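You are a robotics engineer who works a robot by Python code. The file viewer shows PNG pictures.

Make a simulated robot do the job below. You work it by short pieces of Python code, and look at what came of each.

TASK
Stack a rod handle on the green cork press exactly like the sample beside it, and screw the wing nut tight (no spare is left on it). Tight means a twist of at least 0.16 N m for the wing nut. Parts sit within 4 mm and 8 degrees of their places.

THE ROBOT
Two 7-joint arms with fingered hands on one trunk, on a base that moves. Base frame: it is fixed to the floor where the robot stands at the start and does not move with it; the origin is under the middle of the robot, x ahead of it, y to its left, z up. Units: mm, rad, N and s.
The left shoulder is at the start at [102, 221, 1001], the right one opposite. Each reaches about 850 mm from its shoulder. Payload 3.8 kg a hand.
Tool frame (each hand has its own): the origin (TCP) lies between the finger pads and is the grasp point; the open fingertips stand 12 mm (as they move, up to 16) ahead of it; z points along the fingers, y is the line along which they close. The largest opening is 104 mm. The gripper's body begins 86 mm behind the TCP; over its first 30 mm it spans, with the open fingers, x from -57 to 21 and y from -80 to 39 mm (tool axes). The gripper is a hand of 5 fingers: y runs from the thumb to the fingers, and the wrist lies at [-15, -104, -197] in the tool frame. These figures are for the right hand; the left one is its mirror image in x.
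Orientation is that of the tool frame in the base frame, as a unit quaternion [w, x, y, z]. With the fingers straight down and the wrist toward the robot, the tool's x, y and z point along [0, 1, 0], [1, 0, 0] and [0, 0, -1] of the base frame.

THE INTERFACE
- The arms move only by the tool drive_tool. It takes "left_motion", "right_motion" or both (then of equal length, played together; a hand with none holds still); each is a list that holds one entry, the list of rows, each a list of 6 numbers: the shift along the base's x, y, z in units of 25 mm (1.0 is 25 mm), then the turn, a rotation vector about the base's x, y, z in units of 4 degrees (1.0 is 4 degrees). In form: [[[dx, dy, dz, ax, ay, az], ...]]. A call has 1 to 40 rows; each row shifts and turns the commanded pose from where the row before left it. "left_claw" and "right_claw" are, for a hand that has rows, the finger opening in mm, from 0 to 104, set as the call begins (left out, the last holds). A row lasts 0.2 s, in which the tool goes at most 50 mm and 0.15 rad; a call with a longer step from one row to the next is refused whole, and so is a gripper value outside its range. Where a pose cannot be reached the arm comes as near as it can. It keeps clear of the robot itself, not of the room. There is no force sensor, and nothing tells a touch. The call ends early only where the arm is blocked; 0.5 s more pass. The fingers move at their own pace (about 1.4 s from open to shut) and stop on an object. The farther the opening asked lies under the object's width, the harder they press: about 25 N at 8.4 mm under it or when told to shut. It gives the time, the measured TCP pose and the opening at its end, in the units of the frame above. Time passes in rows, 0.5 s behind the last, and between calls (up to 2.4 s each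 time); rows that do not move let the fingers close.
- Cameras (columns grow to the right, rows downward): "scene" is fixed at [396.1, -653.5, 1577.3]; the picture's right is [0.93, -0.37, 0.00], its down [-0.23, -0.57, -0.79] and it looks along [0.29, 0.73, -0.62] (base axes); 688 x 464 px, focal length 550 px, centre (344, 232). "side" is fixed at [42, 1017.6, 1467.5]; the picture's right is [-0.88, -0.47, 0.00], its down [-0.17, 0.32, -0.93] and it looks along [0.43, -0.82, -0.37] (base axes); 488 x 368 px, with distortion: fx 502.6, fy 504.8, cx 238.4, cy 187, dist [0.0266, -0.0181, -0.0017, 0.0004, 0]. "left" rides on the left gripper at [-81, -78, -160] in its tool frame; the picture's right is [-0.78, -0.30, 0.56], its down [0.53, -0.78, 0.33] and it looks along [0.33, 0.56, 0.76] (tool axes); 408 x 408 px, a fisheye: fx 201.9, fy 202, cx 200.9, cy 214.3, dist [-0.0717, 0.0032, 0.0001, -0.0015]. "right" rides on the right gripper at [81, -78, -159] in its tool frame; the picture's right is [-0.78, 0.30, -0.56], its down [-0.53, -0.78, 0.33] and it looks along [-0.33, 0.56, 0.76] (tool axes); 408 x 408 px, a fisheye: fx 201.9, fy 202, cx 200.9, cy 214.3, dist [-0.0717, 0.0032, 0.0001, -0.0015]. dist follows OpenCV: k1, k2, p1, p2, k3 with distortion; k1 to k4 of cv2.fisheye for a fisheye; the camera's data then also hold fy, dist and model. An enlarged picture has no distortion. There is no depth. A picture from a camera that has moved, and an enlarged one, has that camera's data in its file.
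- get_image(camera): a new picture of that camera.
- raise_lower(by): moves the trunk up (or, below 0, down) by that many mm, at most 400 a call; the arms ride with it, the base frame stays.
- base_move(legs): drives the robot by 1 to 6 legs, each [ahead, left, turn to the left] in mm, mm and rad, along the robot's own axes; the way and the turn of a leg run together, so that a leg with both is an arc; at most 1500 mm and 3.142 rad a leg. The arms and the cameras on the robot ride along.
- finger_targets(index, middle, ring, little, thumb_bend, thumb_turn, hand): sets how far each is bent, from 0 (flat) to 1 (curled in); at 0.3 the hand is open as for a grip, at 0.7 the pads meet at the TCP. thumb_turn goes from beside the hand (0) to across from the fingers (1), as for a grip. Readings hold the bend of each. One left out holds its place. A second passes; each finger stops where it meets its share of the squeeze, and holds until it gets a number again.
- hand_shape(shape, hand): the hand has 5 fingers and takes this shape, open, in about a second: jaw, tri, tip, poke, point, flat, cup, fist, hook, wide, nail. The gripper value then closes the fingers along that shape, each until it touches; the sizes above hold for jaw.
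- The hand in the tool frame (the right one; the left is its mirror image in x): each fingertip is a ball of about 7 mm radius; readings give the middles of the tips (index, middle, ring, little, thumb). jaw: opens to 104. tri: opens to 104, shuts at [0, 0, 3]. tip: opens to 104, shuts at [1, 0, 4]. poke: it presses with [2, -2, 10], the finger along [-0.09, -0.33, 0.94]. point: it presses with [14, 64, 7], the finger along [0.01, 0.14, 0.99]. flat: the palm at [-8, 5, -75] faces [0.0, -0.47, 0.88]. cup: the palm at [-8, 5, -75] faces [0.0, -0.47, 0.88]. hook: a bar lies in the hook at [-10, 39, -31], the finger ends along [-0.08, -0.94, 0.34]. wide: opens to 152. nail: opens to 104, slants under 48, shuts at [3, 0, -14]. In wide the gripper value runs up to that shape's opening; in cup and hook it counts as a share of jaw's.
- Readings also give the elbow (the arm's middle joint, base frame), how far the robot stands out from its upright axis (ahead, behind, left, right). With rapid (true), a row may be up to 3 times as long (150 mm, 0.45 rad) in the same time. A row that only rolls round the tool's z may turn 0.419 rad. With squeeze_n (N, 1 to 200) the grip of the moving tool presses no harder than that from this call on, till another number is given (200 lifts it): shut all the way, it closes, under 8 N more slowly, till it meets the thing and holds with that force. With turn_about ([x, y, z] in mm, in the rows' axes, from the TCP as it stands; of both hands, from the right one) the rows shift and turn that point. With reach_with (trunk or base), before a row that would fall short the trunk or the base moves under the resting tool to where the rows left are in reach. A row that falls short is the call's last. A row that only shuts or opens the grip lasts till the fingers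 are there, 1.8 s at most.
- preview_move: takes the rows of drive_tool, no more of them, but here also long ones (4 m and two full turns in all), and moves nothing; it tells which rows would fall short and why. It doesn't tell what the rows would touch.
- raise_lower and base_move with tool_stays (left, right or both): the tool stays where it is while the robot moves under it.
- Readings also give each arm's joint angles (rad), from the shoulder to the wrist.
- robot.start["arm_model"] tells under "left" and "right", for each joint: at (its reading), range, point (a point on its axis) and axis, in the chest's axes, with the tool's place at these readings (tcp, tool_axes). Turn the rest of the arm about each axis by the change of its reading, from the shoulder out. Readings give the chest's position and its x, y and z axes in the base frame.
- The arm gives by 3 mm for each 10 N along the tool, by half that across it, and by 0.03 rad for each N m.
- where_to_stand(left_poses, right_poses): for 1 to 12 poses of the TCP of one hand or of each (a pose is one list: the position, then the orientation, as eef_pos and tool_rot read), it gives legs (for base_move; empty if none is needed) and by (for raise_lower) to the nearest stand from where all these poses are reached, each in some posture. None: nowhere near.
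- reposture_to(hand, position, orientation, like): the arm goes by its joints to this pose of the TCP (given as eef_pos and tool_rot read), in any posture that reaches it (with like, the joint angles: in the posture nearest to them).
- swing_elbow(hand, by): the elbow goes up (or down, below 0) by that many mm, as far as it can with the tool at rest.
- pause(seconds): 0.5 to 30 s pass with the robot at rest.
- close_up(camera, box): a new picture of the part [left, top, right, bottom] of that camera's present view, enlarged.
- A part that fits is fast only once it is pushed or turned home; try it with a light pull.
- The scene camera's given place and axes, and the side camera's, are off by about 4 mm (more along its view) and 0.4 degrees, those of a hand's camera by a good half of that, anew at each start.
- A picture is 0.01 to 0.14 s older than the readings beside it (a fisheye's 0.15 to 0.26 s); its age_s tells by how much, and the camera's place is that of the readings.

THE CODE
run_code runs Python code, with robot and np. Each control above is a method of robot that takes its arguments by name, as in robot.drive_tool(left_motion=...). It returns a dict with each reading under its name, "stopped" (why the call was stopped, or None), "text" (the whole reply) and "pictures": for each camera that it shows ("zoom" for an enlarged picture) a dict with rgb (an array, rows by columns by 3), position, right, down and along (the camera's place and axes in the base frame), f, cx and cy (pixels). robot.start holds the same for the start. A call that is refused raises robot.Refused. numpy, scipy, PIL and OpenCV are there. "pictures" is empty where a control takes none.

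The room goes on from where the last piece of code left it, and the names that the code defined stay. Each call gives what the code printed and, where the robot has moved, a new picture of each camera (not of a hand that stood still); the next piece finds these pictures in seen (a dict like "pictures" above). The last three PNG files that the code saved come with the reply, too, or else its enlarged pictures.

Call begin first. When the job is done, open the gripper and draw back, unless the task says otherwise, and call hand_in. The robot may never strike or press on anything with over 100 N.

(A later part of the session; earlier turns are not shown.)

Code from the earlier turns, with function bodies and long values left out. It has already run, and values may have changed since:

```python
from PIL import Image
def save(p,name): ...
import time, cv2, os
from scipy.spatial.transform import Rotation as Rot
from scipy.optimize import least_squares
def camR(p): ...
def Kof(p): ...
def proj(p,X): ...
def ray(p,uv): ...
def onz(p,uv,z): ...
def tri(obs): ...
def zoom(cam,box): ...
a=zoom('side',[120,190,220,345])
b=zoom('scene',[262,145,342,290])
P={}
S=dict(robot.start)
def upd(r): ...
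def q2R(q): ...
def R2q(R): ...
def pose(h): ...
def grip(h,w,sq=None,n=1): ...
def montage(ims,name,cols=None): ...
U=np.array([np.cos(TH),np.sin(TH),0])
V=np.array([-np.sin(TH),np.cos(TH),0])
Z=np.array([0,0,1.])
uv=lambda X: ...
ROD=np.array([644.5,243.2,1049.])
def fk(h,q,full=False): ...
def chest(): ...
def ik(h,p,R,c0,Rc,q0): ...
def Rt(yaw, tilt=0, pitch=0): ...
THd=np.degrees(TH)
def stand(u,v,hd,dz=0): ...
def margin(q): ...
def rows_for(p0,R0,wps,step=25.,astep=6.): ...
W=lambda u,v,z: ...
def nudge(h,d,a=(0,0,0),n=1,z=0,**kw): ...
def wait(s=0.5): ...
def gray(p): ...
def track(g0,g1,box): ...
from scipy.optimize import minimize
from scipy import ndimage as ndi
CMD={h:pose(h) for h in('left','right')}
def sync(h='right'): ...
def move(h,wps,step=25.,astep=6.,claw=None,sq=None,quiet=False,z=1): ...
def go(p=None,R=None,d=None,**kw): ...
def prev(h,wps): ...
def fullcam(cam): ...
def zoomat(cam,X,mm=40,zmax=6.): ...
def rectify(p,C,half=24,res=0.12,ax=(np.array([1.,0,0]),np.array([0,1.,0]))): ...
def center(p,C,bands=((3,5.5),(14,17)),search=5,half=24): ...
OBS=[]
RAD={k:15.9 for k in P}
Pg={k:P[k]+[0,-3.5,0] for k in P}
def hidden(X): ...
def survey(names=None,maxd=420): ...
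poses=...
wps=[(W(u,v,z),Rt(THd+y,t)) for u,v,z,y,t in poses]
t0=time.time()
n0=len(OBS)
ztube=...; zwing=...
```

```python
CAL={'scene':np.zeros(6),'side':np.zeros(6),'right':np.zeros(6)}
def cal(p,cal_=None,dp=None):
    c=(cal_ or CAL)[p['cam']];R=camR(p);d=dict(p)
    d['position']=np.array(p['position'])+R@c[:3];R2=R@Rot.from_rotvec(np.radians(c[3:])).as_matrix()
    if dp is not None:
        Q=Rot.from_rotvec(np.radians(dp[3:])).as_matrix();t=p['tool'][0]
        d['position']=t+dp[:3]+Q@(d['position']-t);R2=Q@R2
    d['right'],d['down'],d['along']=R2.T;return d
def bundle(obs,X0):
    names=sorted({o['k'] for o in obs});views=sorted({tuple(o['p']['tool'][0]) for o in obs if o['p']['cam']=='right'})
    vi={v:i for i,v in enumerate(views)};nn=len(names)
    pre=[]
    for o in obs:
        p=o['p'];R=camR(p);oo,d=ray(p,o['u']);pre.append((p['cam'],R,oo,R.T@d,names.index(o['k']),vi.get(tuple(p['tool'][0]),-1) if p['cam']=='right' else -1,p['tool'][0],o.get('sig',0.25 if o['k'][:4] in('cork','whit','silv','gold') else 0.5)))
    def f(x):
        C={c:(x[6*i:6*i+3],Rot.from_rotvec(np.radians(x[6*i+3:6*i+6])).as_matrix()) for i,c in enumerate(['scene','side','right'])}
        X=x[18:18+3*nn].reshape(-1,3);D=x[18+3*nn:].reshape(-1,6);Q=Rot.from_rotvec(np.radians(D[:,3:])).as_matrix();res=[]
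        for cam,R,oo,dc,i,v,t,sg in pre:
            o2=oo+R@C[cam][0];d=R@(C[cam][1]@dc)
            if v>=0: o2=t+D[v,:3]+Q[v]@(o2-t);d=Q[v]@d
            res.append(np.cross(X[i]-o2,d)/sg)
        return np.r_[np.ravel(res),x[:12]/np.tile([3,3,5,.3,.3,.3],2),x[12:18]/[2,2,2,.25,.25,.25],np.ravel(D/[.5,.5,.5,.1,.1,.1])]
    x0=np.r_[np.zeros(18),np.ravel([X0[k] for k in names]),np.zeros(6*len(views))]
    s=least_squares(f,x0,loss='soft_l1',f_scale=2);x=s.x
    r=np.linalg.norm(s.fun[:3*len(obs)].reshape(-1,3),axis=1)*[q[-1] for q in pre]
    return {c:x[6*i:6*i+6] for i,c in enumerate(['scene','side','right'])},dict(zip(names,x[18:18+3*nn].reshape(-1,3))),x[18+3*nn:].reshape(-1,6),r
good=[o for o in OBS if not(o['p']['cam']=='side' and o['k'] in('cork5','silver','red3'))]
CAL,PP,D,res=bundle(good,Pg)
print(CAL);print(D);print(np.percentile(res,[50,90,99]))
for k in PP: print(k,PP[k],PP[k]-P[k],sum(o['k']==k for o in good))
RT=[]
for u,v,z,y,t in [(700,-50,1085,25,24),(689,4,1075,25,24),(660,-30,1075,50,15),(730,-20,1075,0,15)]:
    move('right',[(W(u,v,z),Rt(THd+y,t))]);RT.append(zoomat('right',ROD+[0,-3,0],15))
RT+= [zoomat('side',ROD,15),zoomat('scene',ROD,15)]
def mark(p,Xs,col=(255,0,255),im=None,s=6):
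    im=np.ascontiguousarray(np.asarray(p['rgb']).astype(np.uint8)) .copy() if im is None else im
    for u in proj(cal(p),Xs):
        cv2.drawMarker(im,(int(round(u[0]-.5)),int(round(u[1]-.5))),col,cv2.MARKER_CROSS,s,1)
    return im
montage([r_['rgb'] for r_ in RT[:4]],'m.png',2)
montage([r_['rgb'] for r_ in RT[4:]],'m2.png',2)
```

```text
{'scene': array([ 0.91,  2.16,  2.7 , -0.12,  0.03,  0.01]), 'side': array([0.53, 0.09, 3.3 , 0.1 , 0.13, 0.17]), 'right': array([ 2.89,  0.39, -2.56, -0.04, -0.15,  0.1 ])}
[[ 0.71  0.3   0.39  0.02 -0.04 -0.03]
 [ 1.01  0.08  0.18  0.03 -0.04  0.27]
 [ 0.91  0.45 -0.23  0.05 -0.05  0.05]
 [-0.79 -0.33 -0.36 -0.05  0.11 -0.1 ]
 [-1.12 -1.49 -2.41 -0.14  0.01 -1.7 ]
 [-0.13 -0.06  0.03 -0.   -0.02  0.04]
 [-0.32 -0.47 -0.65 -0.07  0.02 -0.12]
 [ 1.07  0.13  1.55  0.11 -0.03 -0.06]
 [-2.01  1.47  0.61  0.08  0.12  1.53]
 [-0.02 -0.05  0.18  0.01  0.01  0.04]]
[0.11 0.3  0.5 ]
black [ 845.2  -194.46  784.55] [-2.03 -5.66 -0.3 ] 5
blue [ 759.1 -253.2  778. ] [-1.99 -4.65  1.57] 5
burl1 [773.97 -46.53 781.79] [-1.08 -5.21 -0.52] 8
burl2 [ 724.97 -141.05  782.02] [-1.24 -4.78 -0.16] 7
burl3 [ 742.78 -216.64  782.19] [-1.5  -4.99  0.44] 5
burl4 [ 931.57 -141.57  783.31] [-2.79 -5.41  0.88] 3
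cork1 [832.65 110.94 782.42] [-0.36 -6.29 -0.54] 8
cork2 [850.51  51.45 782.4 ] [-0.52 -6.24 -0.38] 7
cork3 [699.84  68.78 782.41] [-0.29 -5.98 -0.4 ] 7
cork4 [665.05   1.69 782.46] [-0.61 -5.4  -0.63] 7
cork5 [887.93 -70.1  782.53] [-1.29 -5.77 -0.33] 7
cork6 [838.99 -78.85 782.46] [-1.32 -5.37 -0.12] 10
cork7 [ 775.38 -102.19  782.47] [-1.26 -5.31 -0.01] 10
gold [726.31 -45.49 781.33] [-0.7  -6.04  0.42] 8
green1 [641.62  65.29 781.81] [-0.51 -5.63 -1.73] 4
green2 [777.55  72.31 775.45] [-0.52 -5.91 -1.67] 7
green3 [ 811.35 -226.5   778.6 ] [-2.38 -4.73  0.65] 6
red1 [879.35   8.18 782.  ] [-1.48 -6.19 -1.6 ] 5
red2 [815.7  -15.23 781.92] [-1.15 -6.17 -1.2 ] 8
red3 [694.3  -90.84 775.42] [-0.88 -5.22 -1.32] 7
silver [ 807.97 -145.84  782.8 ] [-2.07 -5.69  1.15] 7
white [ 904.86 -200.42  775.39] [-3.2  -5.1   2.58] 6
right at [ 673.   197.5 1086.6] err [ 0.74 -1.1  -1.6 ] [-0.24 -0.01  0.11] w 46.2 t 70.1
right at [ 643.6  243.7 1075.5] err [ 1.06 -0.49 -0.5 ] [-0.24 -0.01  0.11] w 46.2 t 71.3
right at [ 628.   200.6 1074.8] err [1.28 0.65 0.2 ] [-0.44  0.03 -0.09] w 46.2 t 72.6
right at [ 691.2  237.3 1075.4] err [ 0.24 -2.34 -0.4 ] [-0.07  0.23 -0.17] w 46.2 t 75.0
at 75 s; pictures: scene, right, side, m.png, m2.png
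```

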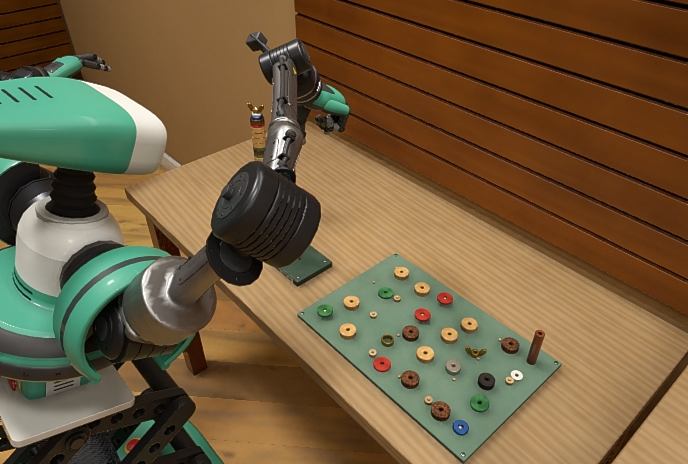

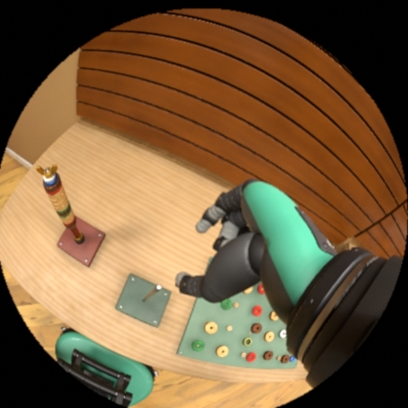

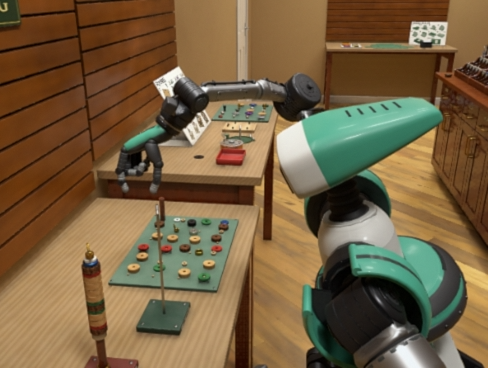

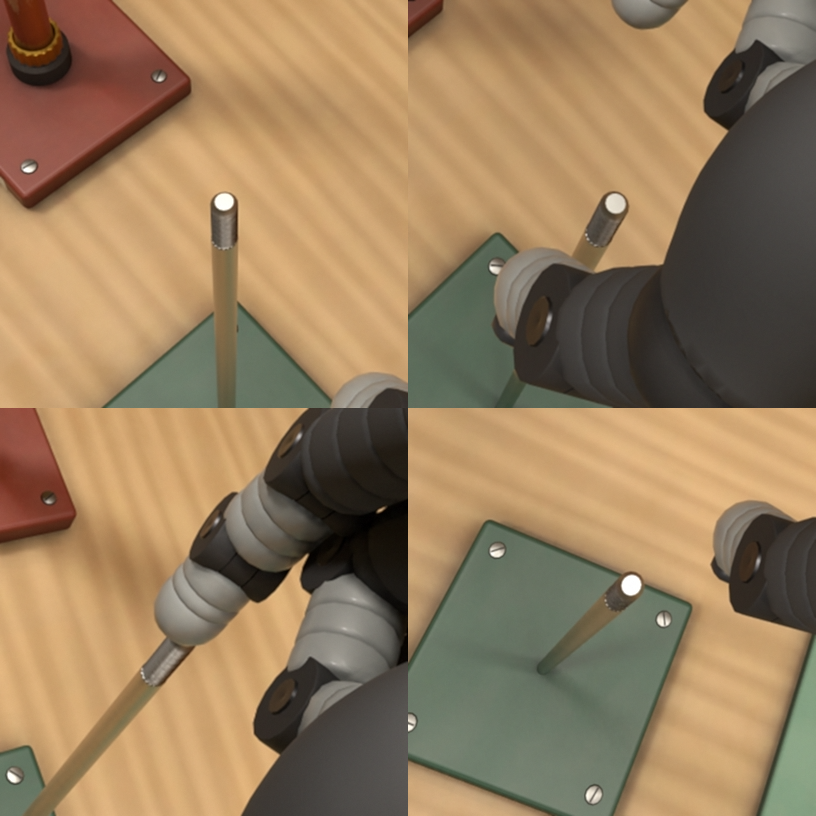

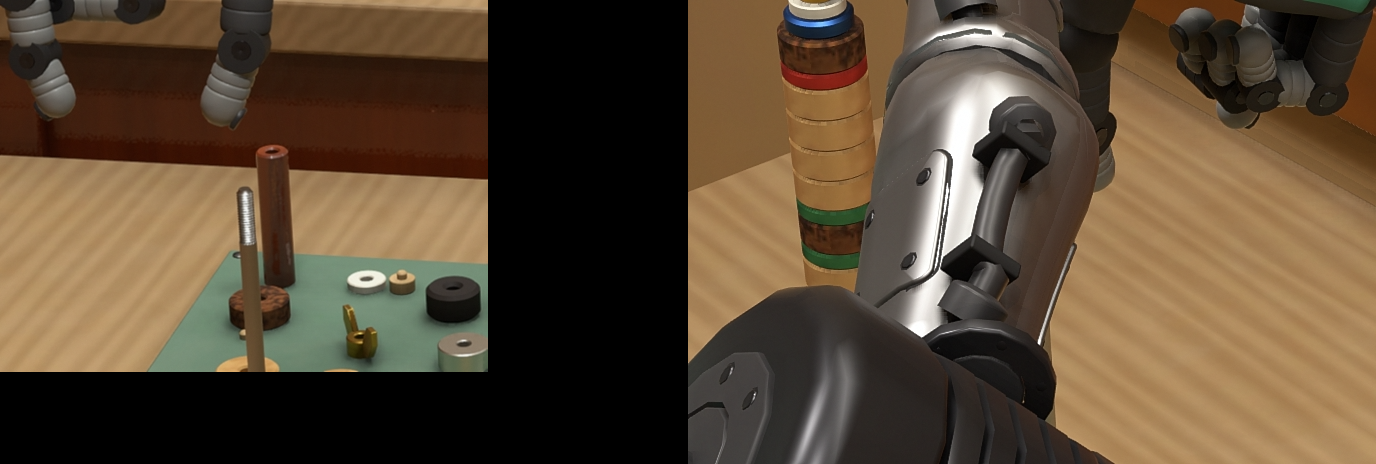

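```python
ob=[(cal(RT[0]),(225,202)),(cal(RT[1]),(208,203.5)),(cal(RT[3]),(224,177)),(cal(RT[4]),(246,189.5))]
print(tri(ob));print(tri(ob[:3]))
bb=dict(b);bb['cam']='scene';aa=dict(a);aa['cam']='side'
print(tri(ob+[(cal(bb),(314.5,21))]))
print('foot',tri([(cal(aa),(230,296.5)),(cal(bb),(337,366.5)),(cal(RT[3]),(135,262))]))
move('right',[(W(700,-130,1120),Rt(THd+25,24))])
zs=[zoomat('side',PP[k],20) for k in['green3','green2']]+[zoomat('scene',PP[k],20) for k in['green3','white']]
montage(zs,'m.png',2)
```

```text
(array([ 644.06,  237.04, 1047.66]), [0.39, 0.66, 1.16, 0.29])
(array([ 644.66,  237.63, 1044.88]), [0.18, 0.81, 0.68])
(array([ 644.34,  236.96, 1047.5 ]), [0.22, 0.46, 1.34, 0.44, 0.85])
foot (array([644.35, 236.59, 776.41]), [0.56, 0.85, 1.05])
right at [ 700.1  121.8 1121.4] err [ 1.44 -0.41 -1.4 ] [-0.09  0.06  0.09] w 46.2 t 76.6
at 77 s; pictures: scene, right, side, m.png
```

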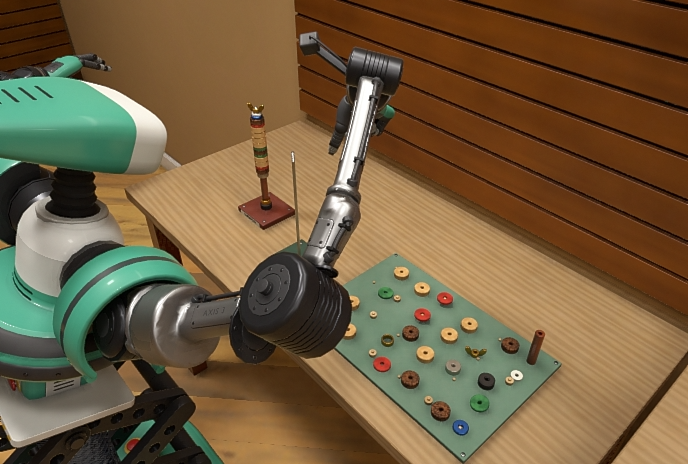

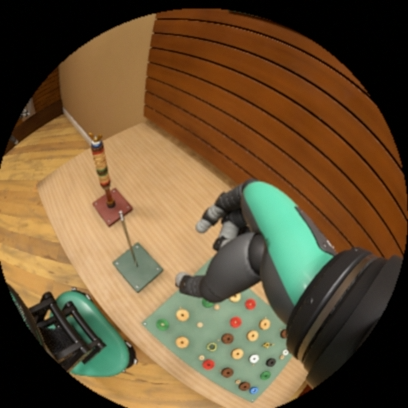

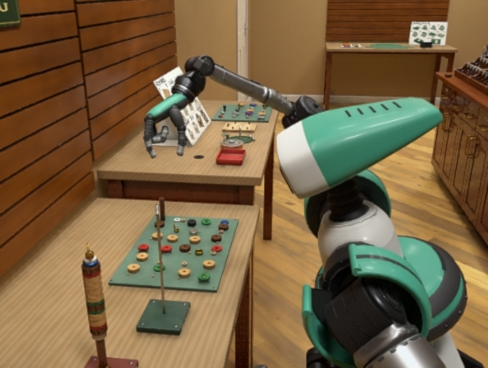

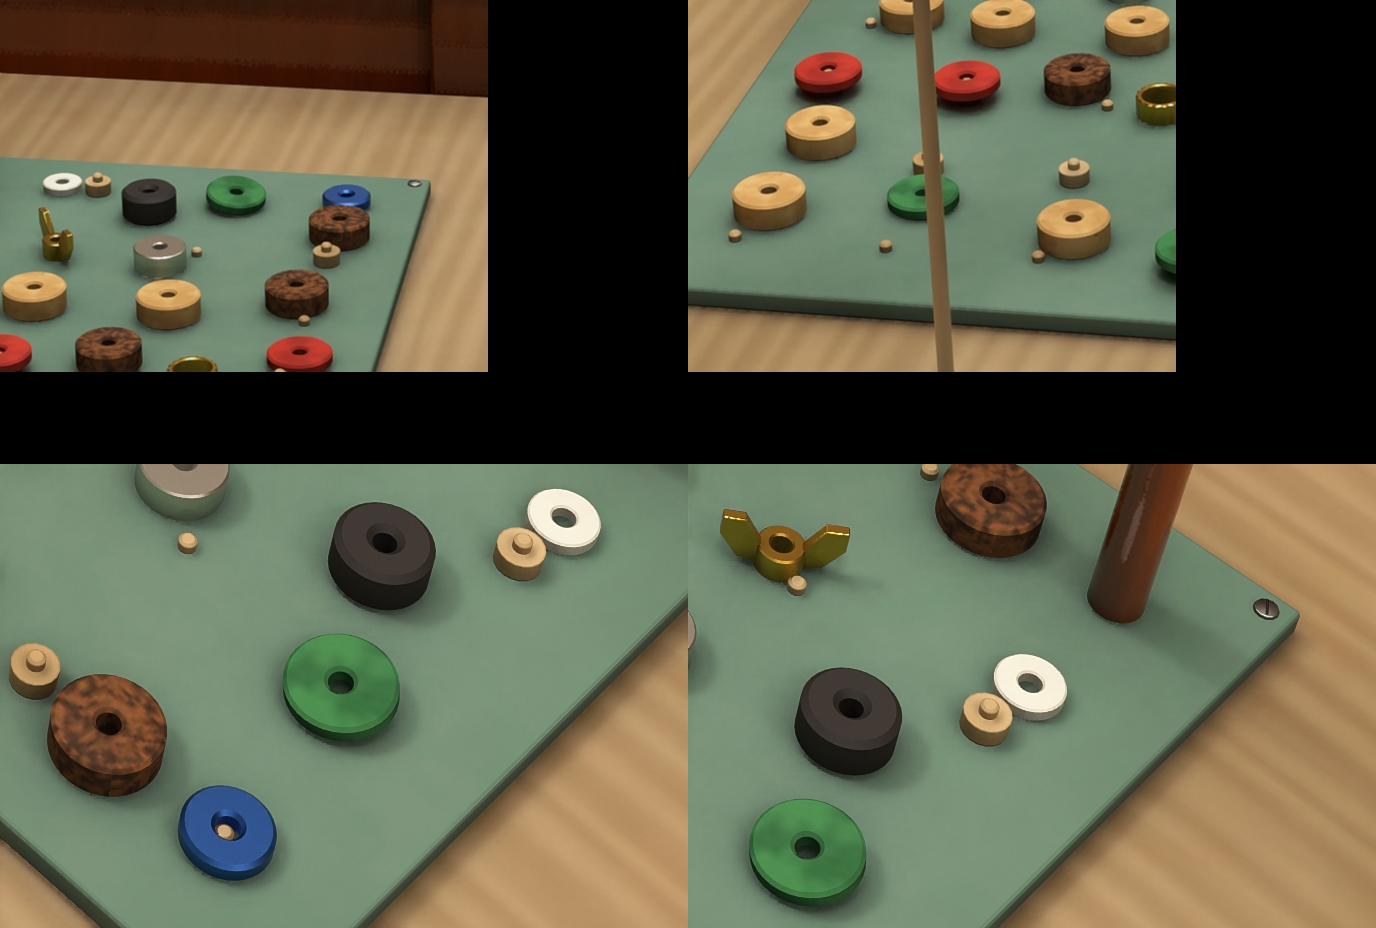

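```python
ROD=np.array([644.3,237.0,1047.6]);MAT=770.2;PRESS=776.3
pm=dict(zoom('scene',[295,250,570,464]));pm['cam']='scene'
def matmap(p,z=773,name='map.png'):
    C=W(730,-330,z);im,n,res=rectify(cal(p),C,half=215,res=0.45,ax=(-V,-U))
    im=np.ascontiguousarray(im)
    for k,X in PP.items():
        d=X-C;u=(int(n-d@V/res),int(n-d@U/res));cv2.putText(im,k,(u[0]-20,u[1]+5),0,0.45,(255,255,255),1);cv2.circle(im,u,int(RAD[k]/res),(255,0,255),1)
    Image.fromarray(im[150:-150]).save(name)
matmap(pm)
```

```text
at 77 s; pictures: map.png
```

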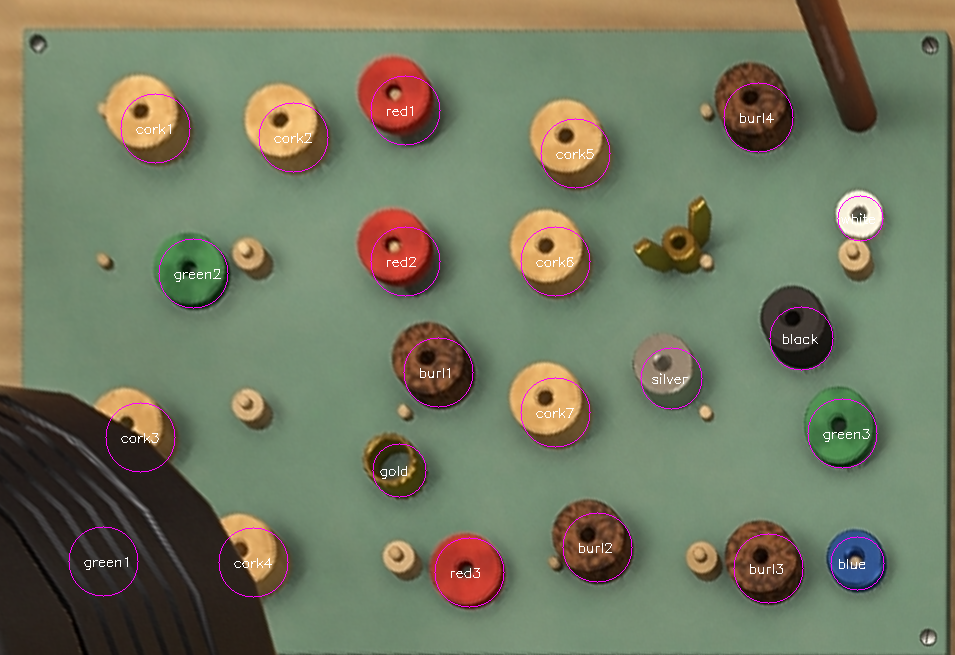

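```python
TILT=27
def tips():
    p,R=pose('right');f=np.array(S['right_fingertips']);return p+f[0]@R.T,p+f[4]@R.T
OFF=np.array([0.1,0,3.7])
def tcp_for(C,R,off=None): return np.array(C,float)-R@(OFF if off is None else off)
def over(k,yaw,h=30,op=None,tilt=None,zsafe=900):
    R=Rt(THd+yaw,TILT if tilt is None else tilt);X=PP[k].copy();X[2]=MAT+10+h;p=tcp_for(X,R)
    p0=CMD['right'][0];hi=p.copy();hi[2]=max(zsafe,p[2])
    wp=[(hi,R,35),(p,R,25)]
    move('right',wp,claw=op or 2*RAD[k]+14,z=3)
def locate(k,search=4):
    p=cal(zoomat('right',PP[k],30))
    b=((8.5,10.5),(11,13.5)) if k=='gold' else ((3,5.2),(RAD[k]-1.3,RAD[k]+1))
    c,rs,sco,v=center(p,PP[k],b,search=search);print(k,'seen off by',c-PP[k],np.round(rs,2),round(sco,1));return c,v,p
over('black',-12)
c,v,p=locate('black')
montage([p,v,zoomat('side',PP['black']+[0,0,25],50)],'m.png')
print(tips())
```

```text
right at [ 844.5 -196.3  815.5] err [ 0.96  0.09 -2.05] [-0.16  0.24 -0.03] w 43.0 t 80.5
black seen off by [-0.21  1.21  0.  ] [ 4.   14.95] 3.2
(array([ 872.23, -189.57,  812.48]), array([ 815.94, -199.3 ,  813.05]))
at 81 s; pictures: scene, right, side, m.png
```

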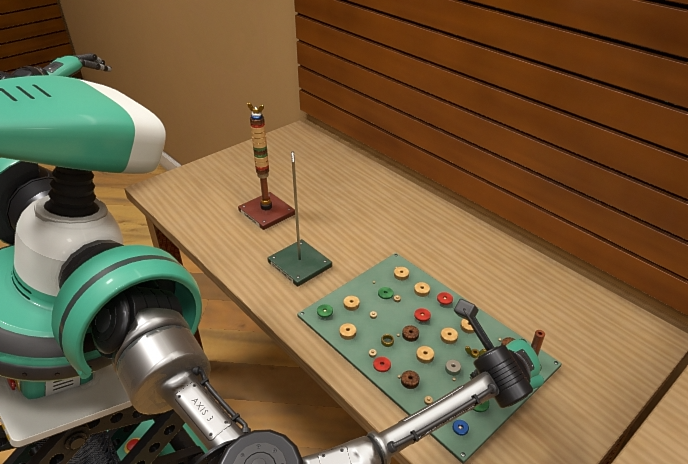

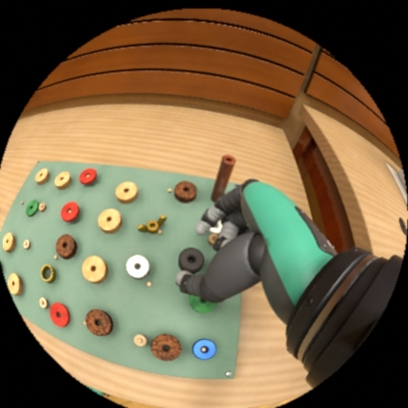

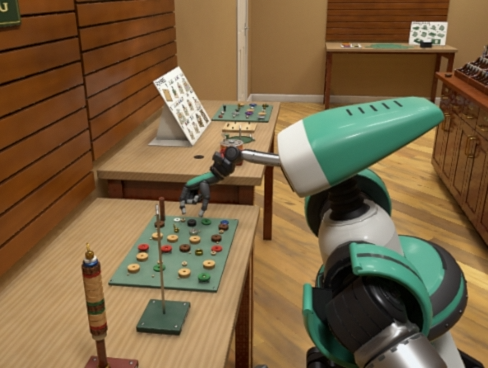

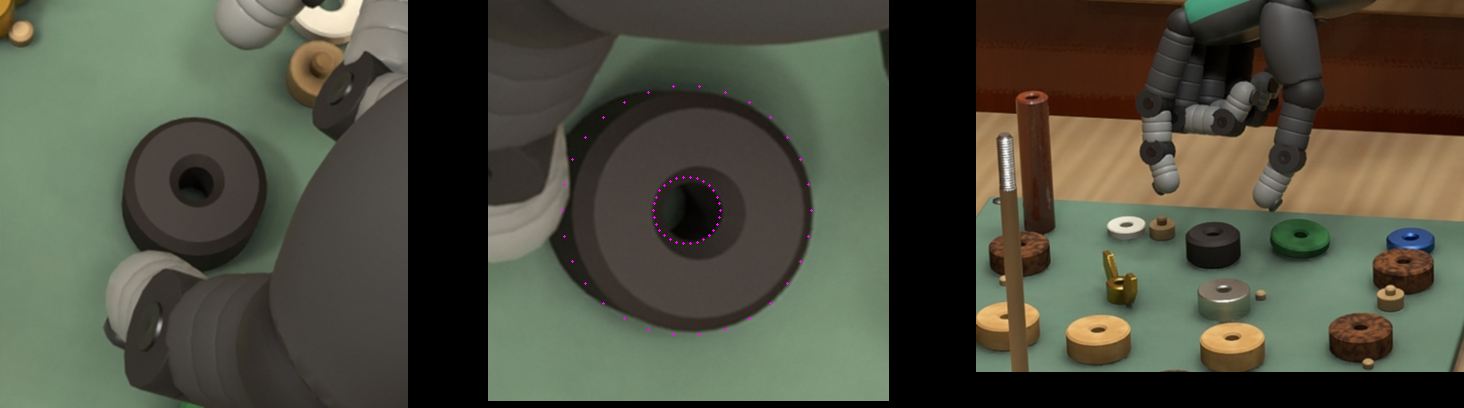

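```python
go(d=[0.3,0.6,-30],step=10,z=2)
print(tips())
p1=zoomat('right',PP['black'],30);p2=zoomat('side',PP['black']+[0,0,15],50)
montage([mark(p1,list(tips())+[PP['black']]),mark(p2,list(tips())+[PP['black']])],'m.png')
```

```text
right at [ 844.7 -195.7  783.1] err [1.06 0.09 0.35] [-0.24  0.16 -0.04] w 43.0 t 81.8
(array([ 872.42, -188.96,  780.05]), array([ 816.14, -198.71,  780.69]))
at 82 s; pictures: scene, right, side, m.png
```

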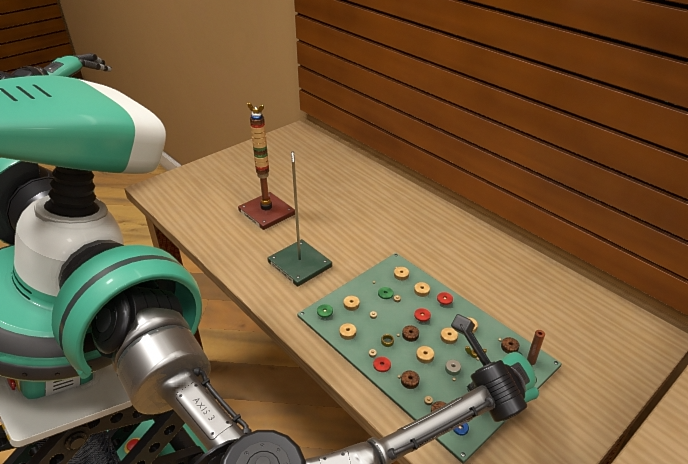

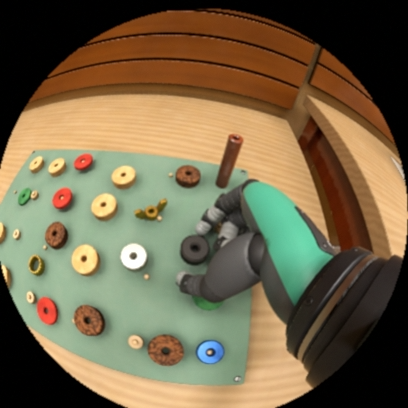

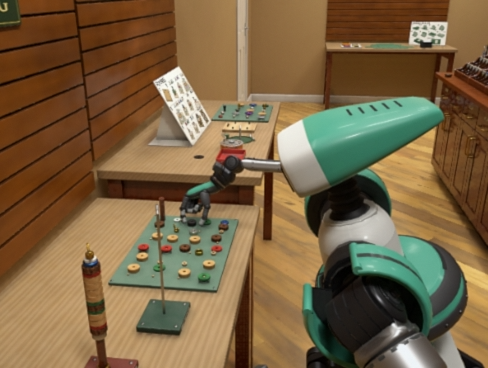

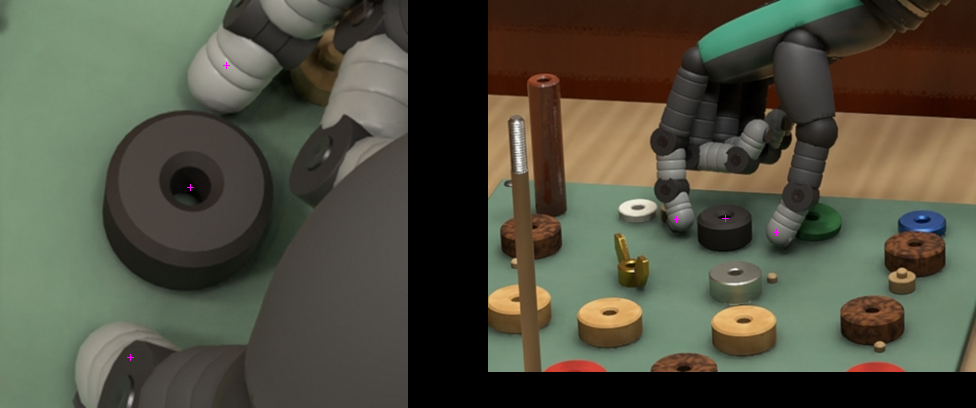

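```python
r=grip('right',0,sq=8,n=1);print(r['right_width'],r['right_fingertips'],r['t'])
go(d=[0,0,25],step=8,z=2);print(S['right_fingertips'])
def mid(): a,b=tips();return (a+b)/2
p1=zoomat('right',mid(),30);p2=zoomat('side',mid(),30)
montage([mark(p1,list(tips())),mark(p2,list(tips()))],'m.png')
```

```text
24.5 [[-0.1, 17.7, 3.8], [-9.0, -3.9, -49.7], [-24.8, -6.9, -56.7], [-35.1, -8.3, -63.7], [-0.1, -20.1, 2.6]] 83.1
right at [ 846.2 -196.6  809.6] err [-0.44  0.99 -1.15] [-0.16  0.24 -0.03] w 23.7 t 84.5
[[-0.1, 17.7, 3.8], [-8.1, -2.4, -59.3], [-25.2, -4.8, -64.9], [-36.6, -5.6, -70.3], [-0.1, -20.1, 2.6]]
at 85 s; pictures: scene, right, side, m.png
```

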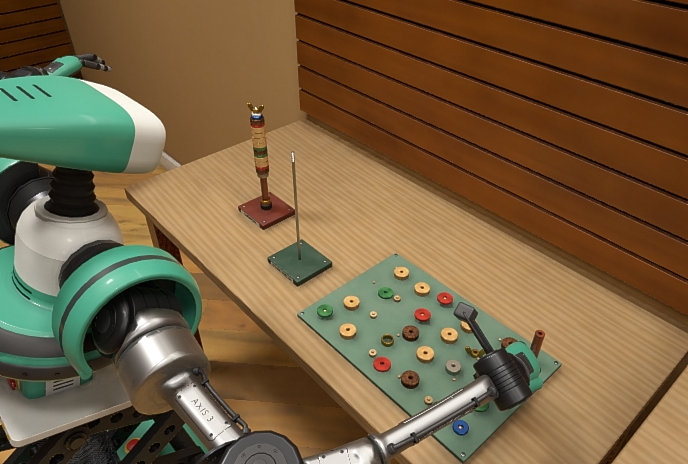

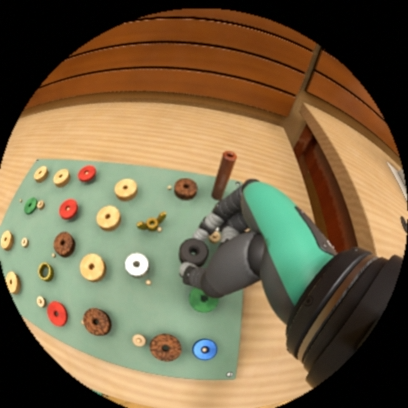

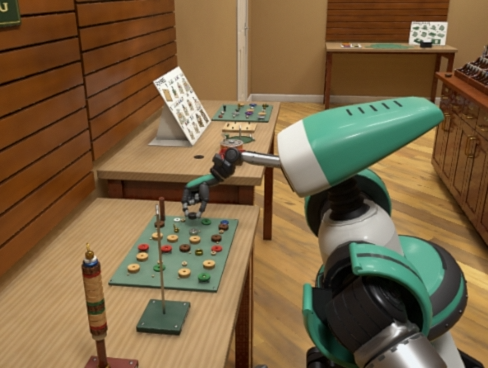

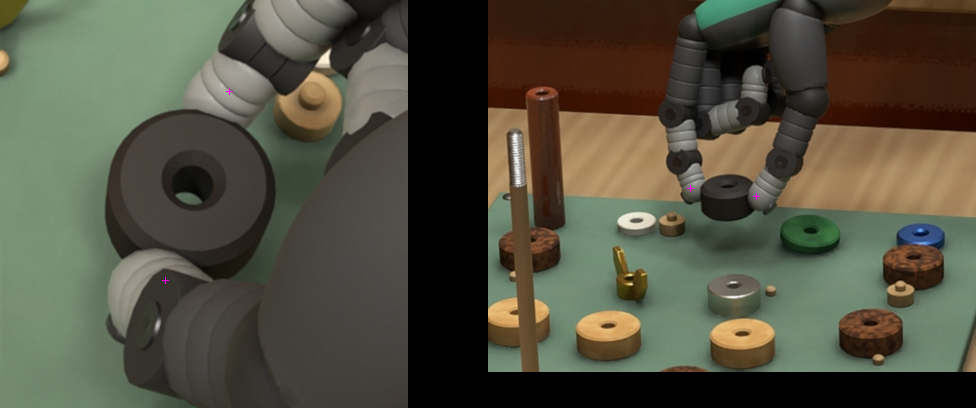

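```python
DIM={'black':dict(R=14.2,H=16,c=2.2,rh=3.5,c2=2.2),'cork':dict(R=15.9,H=12.7,c=1.0,rh=3.5,c2=1.2),'thin':dict(R=15.9,H=6,c=1.0,rh=3.5,c2=1.2),
     'silver':dict(R=13.2,H=12,c=0.7,rh=3.5,c2=1.0),'blue':dict(R=12.6,H=7,c=1.8,rh=3.5,c2=1.5),'white':dict(R=10.3,H=4,c=0.6,rh=3.5,c2=0.6),'gold':dict(R=11.7,H=10,c=0.5,rh=9.5,c2=0.5),'tube':dict(R=8.6,H=76,c=0.8,rh=3.5,c2=1.2)}
def frame(n):
    n=n/np.linalg.norm(n);a=np.cross([0,1,0],n);a/=np.linalg.norm(a);return a,np.cross(n,a),n
def ringpts(d,C,n,cp,N=72):
    a,b,n=frame(n);t=np.linspace(0,2*np.pi,N,endpoint=False);e=np.outer(np.cos(t),a)+np.outer(np.sin(t),b);tg=np.cross(n,e)
    R,H,c,rh,c2=[d[k] for k in('R','H','c','rh','c2')];v=cp-C;v=v/np.linalg.norm(v);ev=e@v;nv=n@v;out=[]
    for r,z,vis,w in[(R-c,0,ev*0+nv>0,1),(R,-c,ev+nv>0,1),(R,-H+c,ev>0,1),(R-c,-H,ev-nv>0,1),(rh+c2,0,ev*0+nv>0,2),(rh,-c2,-ev+nv>0.05,2)]:
        out.append((C+r*e+z*n,tg,vis*w*r/R))
    s=np.cross(n,v);s/=np.linalg.norm(s);zz=np.linspace(c,H-c,16)
    for sg in(1,-1): out.append((C+sg*R*s-np.outer(zz,n),np.tile(n,(16,1)),np.ones(16)*(H-2*c)/16/(2*np.pi*R/N)))
    return [np.concatenate([o[i] for o in out]) for i in range(3)]
def fingermask(p,X):
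    # model points hidden by the thumb or index
    cp=np.array(p['position']);t,R=p['tool'];f=np.array(p['tips']);m=np.ones(len(X))
    for c,back in((f[0],np.array([0.1,0.45,-0.9])),(f[4],np.array([0,-0.55,-0.83]))):
        for s in(-2,4,10,16):
            c3=t+R@(c+s*back);d=X-cp;L=np.linalg.norm(d,axis=1);d=d/L[:,None];al=d@(c3-cp);pe=np.linalg.norm(np.cross(d,c3-cp),axis=1)
            m[(pe<8)&(al<L+2)]=0
    return m
def shot(cam,X,mm=25):
    p=zoomat(cam,X,mm);p['tips']=S['right_fingertips'];return cal(p)
def fitring(ps,d,C0,n0=Z,free=(),ptilt=8,search=3):
    G=[]
    for p in ps:
        I=np.sqrt(np.asarray(p['rgb']).astype(np.float32));k=p['f']/np.linalg.norm(C0-p['position']);L=[]
        for s in(0.7,0.35,0.2):
            sg=max(0.8,s*k);L.append((ndi.gaussian_filter(I,(sg,sg,0),order=(0,1,0))*sg,ndi.gaussian_filter(I,(sg,sg,0),order=(1,0,0))*sg))
        G.append(L)
    a0,b0,n0=frame(np.array(n0,float))
    def un(x):
        n=n0+np.radians(x[3]*3)*a0+np.radians(x[4]*3)*b0;dd=dict(d)
        for i,k in enumerate(free): dd[k]=d[k]+x[5+i]*0.5
        return C0+x[:3],n/np.linalg.norm(n),dd
    def prep(x):
        C,n,dd=un(x);o=[]
        for p in ps:
            X,T,w=ringpts(dd,C,n,p['position']);o.append(w*fingermask(p,X))
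        return o
    PR=[(np.array(p['position']),camR(p),p['f'],np.array([p['cx'],p['cy']])-0.5) for p in ps]
    def sc(x,l,ws):
        C,n,dd=un(x);tot=0
        for (o,R,f,c),g,w in zip(PR,G,ws):
            X,T,_=ringpts(dd,C,n,o);A=(X-o)@R;B=A+T@R;u=A[:,:2]/A[:,2:]*f+c;t=B[:,:2]/B[:,2:]*f+c-u;t/=np.linalg.norm(t,axis=1)[:,None]+1e-9
            ux=u[:,0].astype(np.float32)[None];uy=u[:,1].astype(np.float32)[None]
            e=cv2.remap(g[l][0],ux,uy,cv2.INTER_LINEAR)[0]*t[:,1:2]-cv2.remap(g[l][1],ux,uy,cv2.INTER_LINEAR)[0]*t[:,0:1]
            e=np.linalg.norm(e,axis=1);tot+=(w*e/(e+0.5)).sum()/max(w.sum(),1)
        return tot-0.01*((x[3]*3/ptilt)**2+(x[4]*3/ptilt)**2)-0.002*(x[5:]**2).sum()
    nx=5+len(free);ws=prep(np.zeros(nx));g=np.arange(-search,search+.1,1.5)
    cand=sorted([(-sc(np.r_[x,y,z,np.zeros(nx-3)],0,ws),x,y,z) for x in g for y in g for z in g])[:3];best=None
    for c in cand:
        x=np.r_[c[1:],np.zeros(nx-3)]
        for l in(0,1,2):
            ws=prep(x);s=minimize(lambda x:-sc(x,l,ws),x,method='Nelder-Mead',options={'xatol':0.03,'fatol':1e-4,'initial_simplex':np.vstack([x,x+np.eye(nx)*(0.8,0.5,0.3)[l]])});x=s.x
        if best is None or s.fun<best[0]: best=(s.fun,x)
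    C,n,dd=un(best[1]);return C,n,dd,-best[0]
def drawring(p,d,C,n,rod=True,scale=1.3):
    im=cv2.resize(np.asarray(p['rgb']).astype(np.uint8),None,fx=scale,fy=scale,interpolation=cv2.INTER_CUBIC)
    X,T,w=ringpts(d,C,n,p['position'],40);w=w*fingermask(p,X)
    for u in proj(p,X[w>0])*scale-0.5: cv2.circle(im,(int(round(u[0])),int(round(u[1]))),1,(0,255,255),-1)
    if rod:
        for u in proj(p,[ROD-Z*z for z in(0,10,20,30,40,60,80)])*scale-0.5: cv2.circle(im,(int(round(u[0])),int(round(u[1]))),1,(255,0,255),-1)
    return im
HELD={}
def inhand(d,top,n0=None,free=(),cams=('right','side'),name='m.png',mm=25,search=3):
    # top: guess of the top-face centre in the tool frame
    t,R=pose('right');C0=t+R@top;ps=[shot(c,C0-Z*d['H']/2,mm) for c in cams]
    C,n,dd,s=fitring(ps,d,C0,Z if n0 is None else R@n0,free,search=search)
    HELD.update(top=R.T@(C-t),n=R.T@n,d=dd,C=C,N=n,ps=ps)
    B=C-n*dd['H']
    print('score %.2f'%s,'moved',C-C0,'tilt(deg x,y)',np.degrees(n[:2]),'bottom-rod',B-ROD,{k:round(dd[k],2) for k in free})
    if name: montage([drawring(p,dd,C,n) for p in ps],name)
    return B
RR=Rt(THd+25,TILT)
Rp=CMD['right'][1];top=Rp.T@(np.r_[PP['black'][:2],MAT+16.5]-np.array([844.7,-195.7,783.1]));print(top)
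def torod(top,H,gap=12,R=None):
    R=RR if R is None else R
    p=ROD+Z*(gap+H)-R@top;p0=CMD['right'][0];zs=max(p[2]+10,1080)
    a=p0.copy();a[2]=max(a[2],900);b=W(690,-110,zs)
    move('right',[(a,None,25),(b,R,35),(np.r_[p[:2],zs],R,25),(p,R,10)],z=4)
torod(top,16)
B=inhand(DIM['black'],top,free=('R','H','c','c2'))
```

```text
[ 2.67  0.67 -2.68]
right at [ 643.   235.7 1074. ] err [ 1.65  0.01 -2.  ] [-0.24 -0.16 -0.02] w 22.1 t 89.8
score 1.27 moved [-2.83 -1.67 -2.02] tilt(deg x,y) [1.2  0.84] bottom-rod [-4.8  -1.93 12.12] {'R': np.float64(14.46), 'H': np.float64(15.87), 'c': np.float64(1.99), 'c2': np.float64(2.01)}
at 90 s; pictures: scene, right, side, m.png
```

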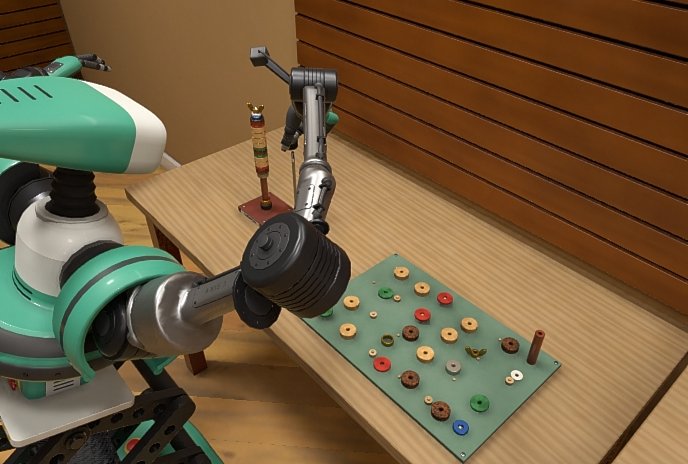

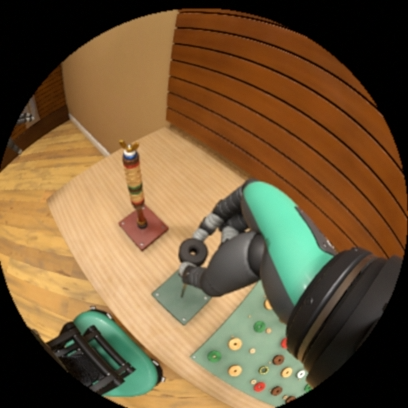

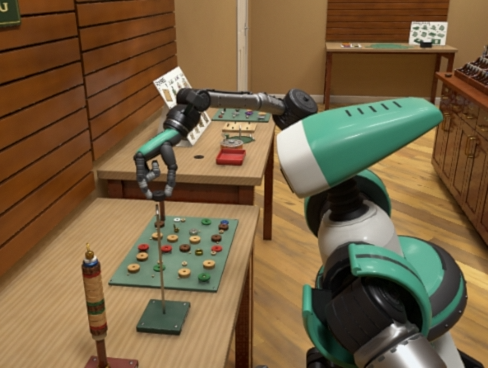

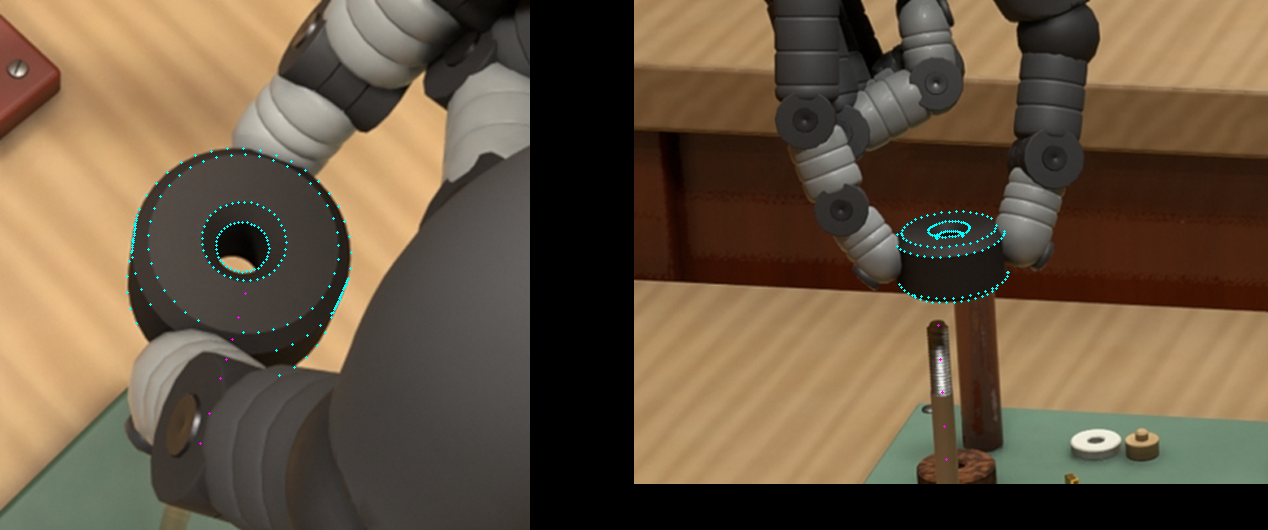

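```python
print(S['right_fingertips'],S['right_bend'])
DIM['black'].update(R=14.4,H=16,c=2,c2=2)
go(d=ROD+Z*4-B,step=5,z=3)
print(S['right_fingertips'])
B=inhand(DIM['black'],HELD['top'],HELD['n'])
```

```text
[[-0.1, 17.7, 3.8], [-8.1, -2.4, -59.3], [-24.8, -4.0, -66.0], [-36.6, -5.6, -70.3], [0.9, -20.1, 2.9]] [0.61, 1.0, 1.0, 1.0, 0.61, 1.0]
right at [ 648.7  237.8 1064.4] err [ 0.75 -0.17 -0.52] [-0.24 -0.16 -0.02] w 22.2 t 90.9
[[-0.1, 17.7, 3.8], [-8.1, -2.4, -59.3], [-24.8, -4.0, -66.0], [-36.6, -5.6, -70.3], [-0.4, -19.4, 3.4]]
score 1.29 moved [ 0.18 -0.13  1.39] tilt(deg x,y) [0.09 0.49] bottom-rod [1.38 0.14 3.77] {}
at 91 s; pictures: scene, right, side, m.png
```

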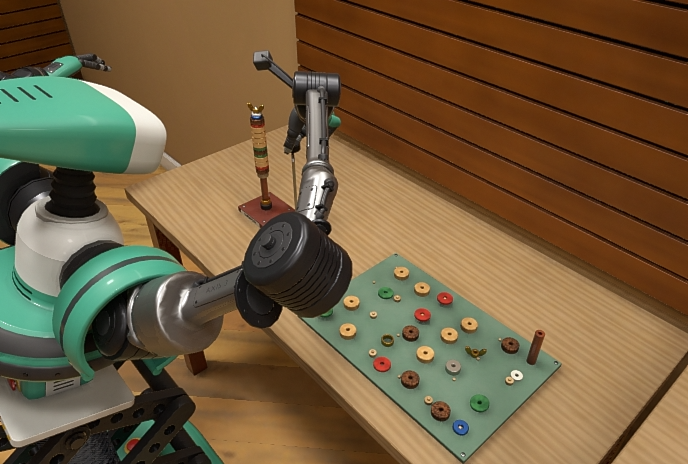

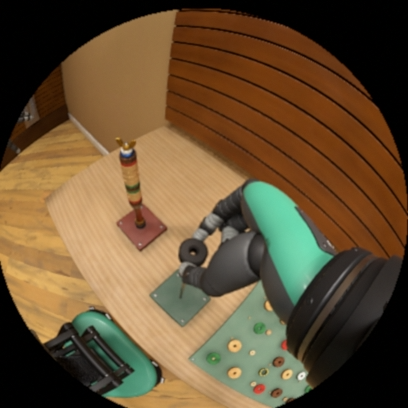

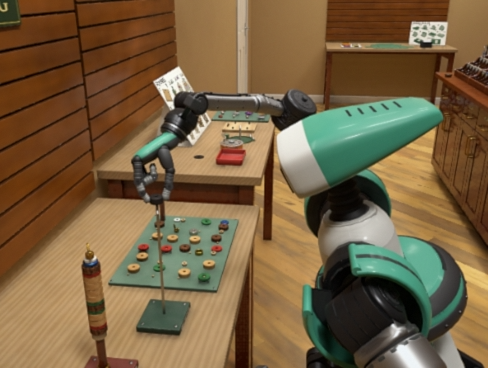

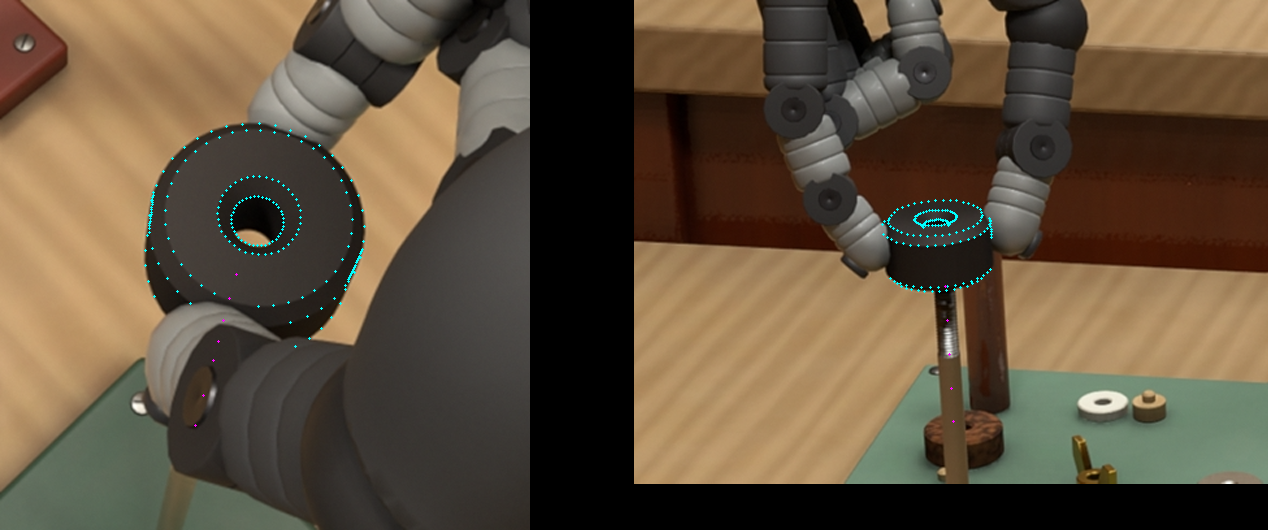

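```python
move('right',[(CMD['right'][0]+[-1,0,-1],None,2),(CMD['right'][0]+[-1,0,-28],None,3)],z=3)
print(S['right_fingertips'])
B=inhand(DIM['black'],HELD['top'],HELD['n'])
```

```text
right at [ 648.   237.2 1036.2] err [ 0.45  0.43 -0.32] [-0.24 -0.16 -0.02] w 22.8 t 93.6
[[-0.1, 17.7, 3.8], [-8.1, -2.4, -59.3], [-24.8, -4.0, -66.0], [-36.6, -5.6, -70.3], [-0.4, -19.4, 3.4]]
score 1.24 moved [ 0.25 -0.84 -0.57] tilt(deg x,y) [ 1.37 -0.23] bottom-rod [  0.57  -1.1  -24.99] {}
at 94 s; pictures: scene, right, side, m.png
```

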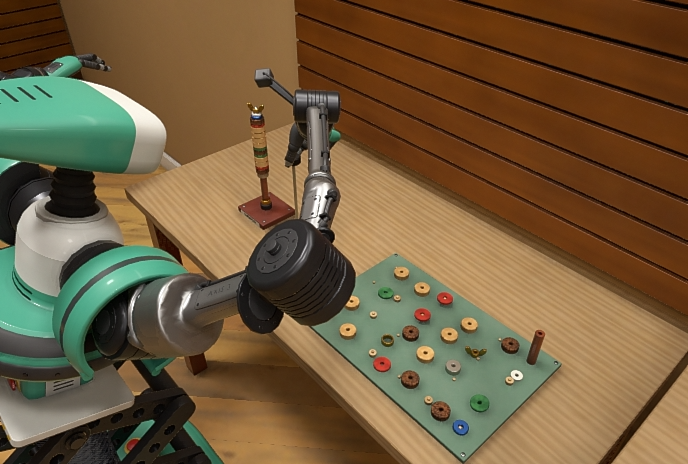

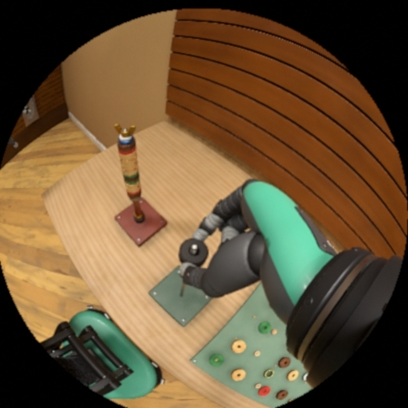

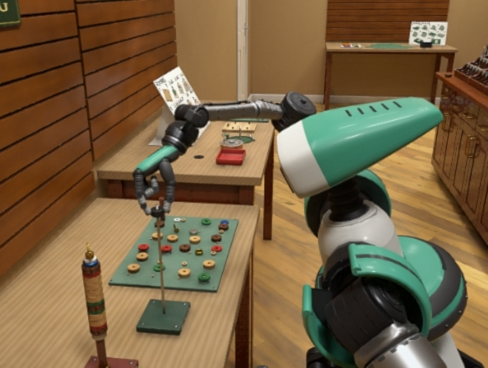

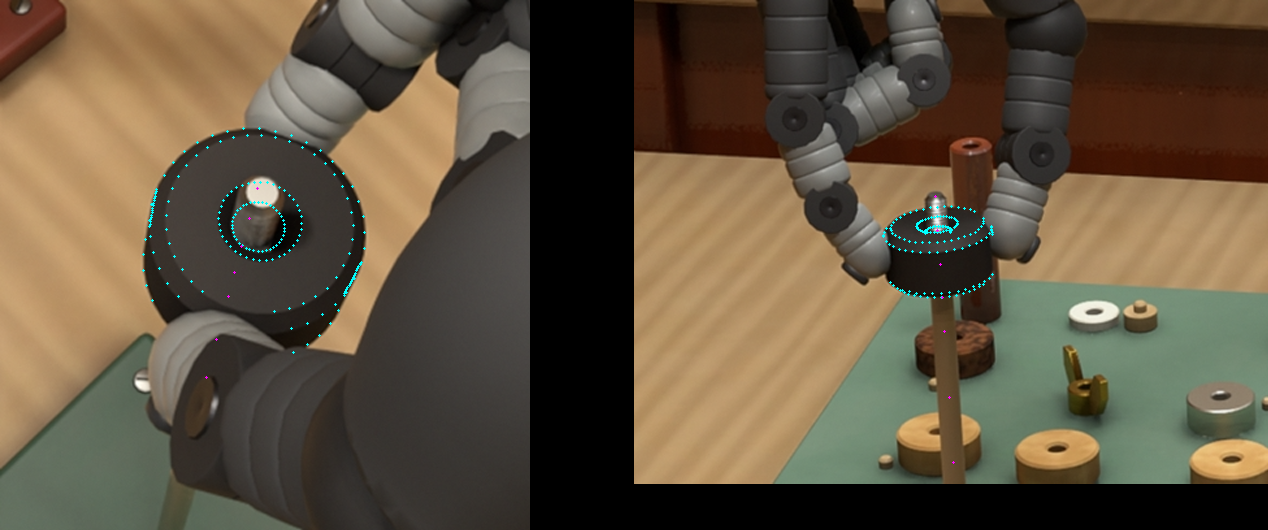

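```python
ROD=ROD+[0.3,-0.4,0]
print(prev('right',[(CMD['right'][0]-Z*245,None)]))
go(d=[0,0,-90],step=10,z=2)
print(S['right_fingertips'])
p1=shot('right',ROD-Z*40,70);p2=shot('side',ROD-Z*40,110)
montage([p1,p2],'m.png')
```

```text
every row is in reach
right 
right at [648.2 238.4 947.6] err [ 0.25 -0.77 -1.72] [-0.24 -0.16 -0.02] w 21.6 t 95.9
[[-0.1, 17.7, 3.8], [-8.1, -2.4, -59.3], [-24.8, -4.0, -66.0], [-36.6, -5.6, -70.3], [0.5, -20.2, 2.4]]
at 96 s; pictures: scene, right, side, m.png
```

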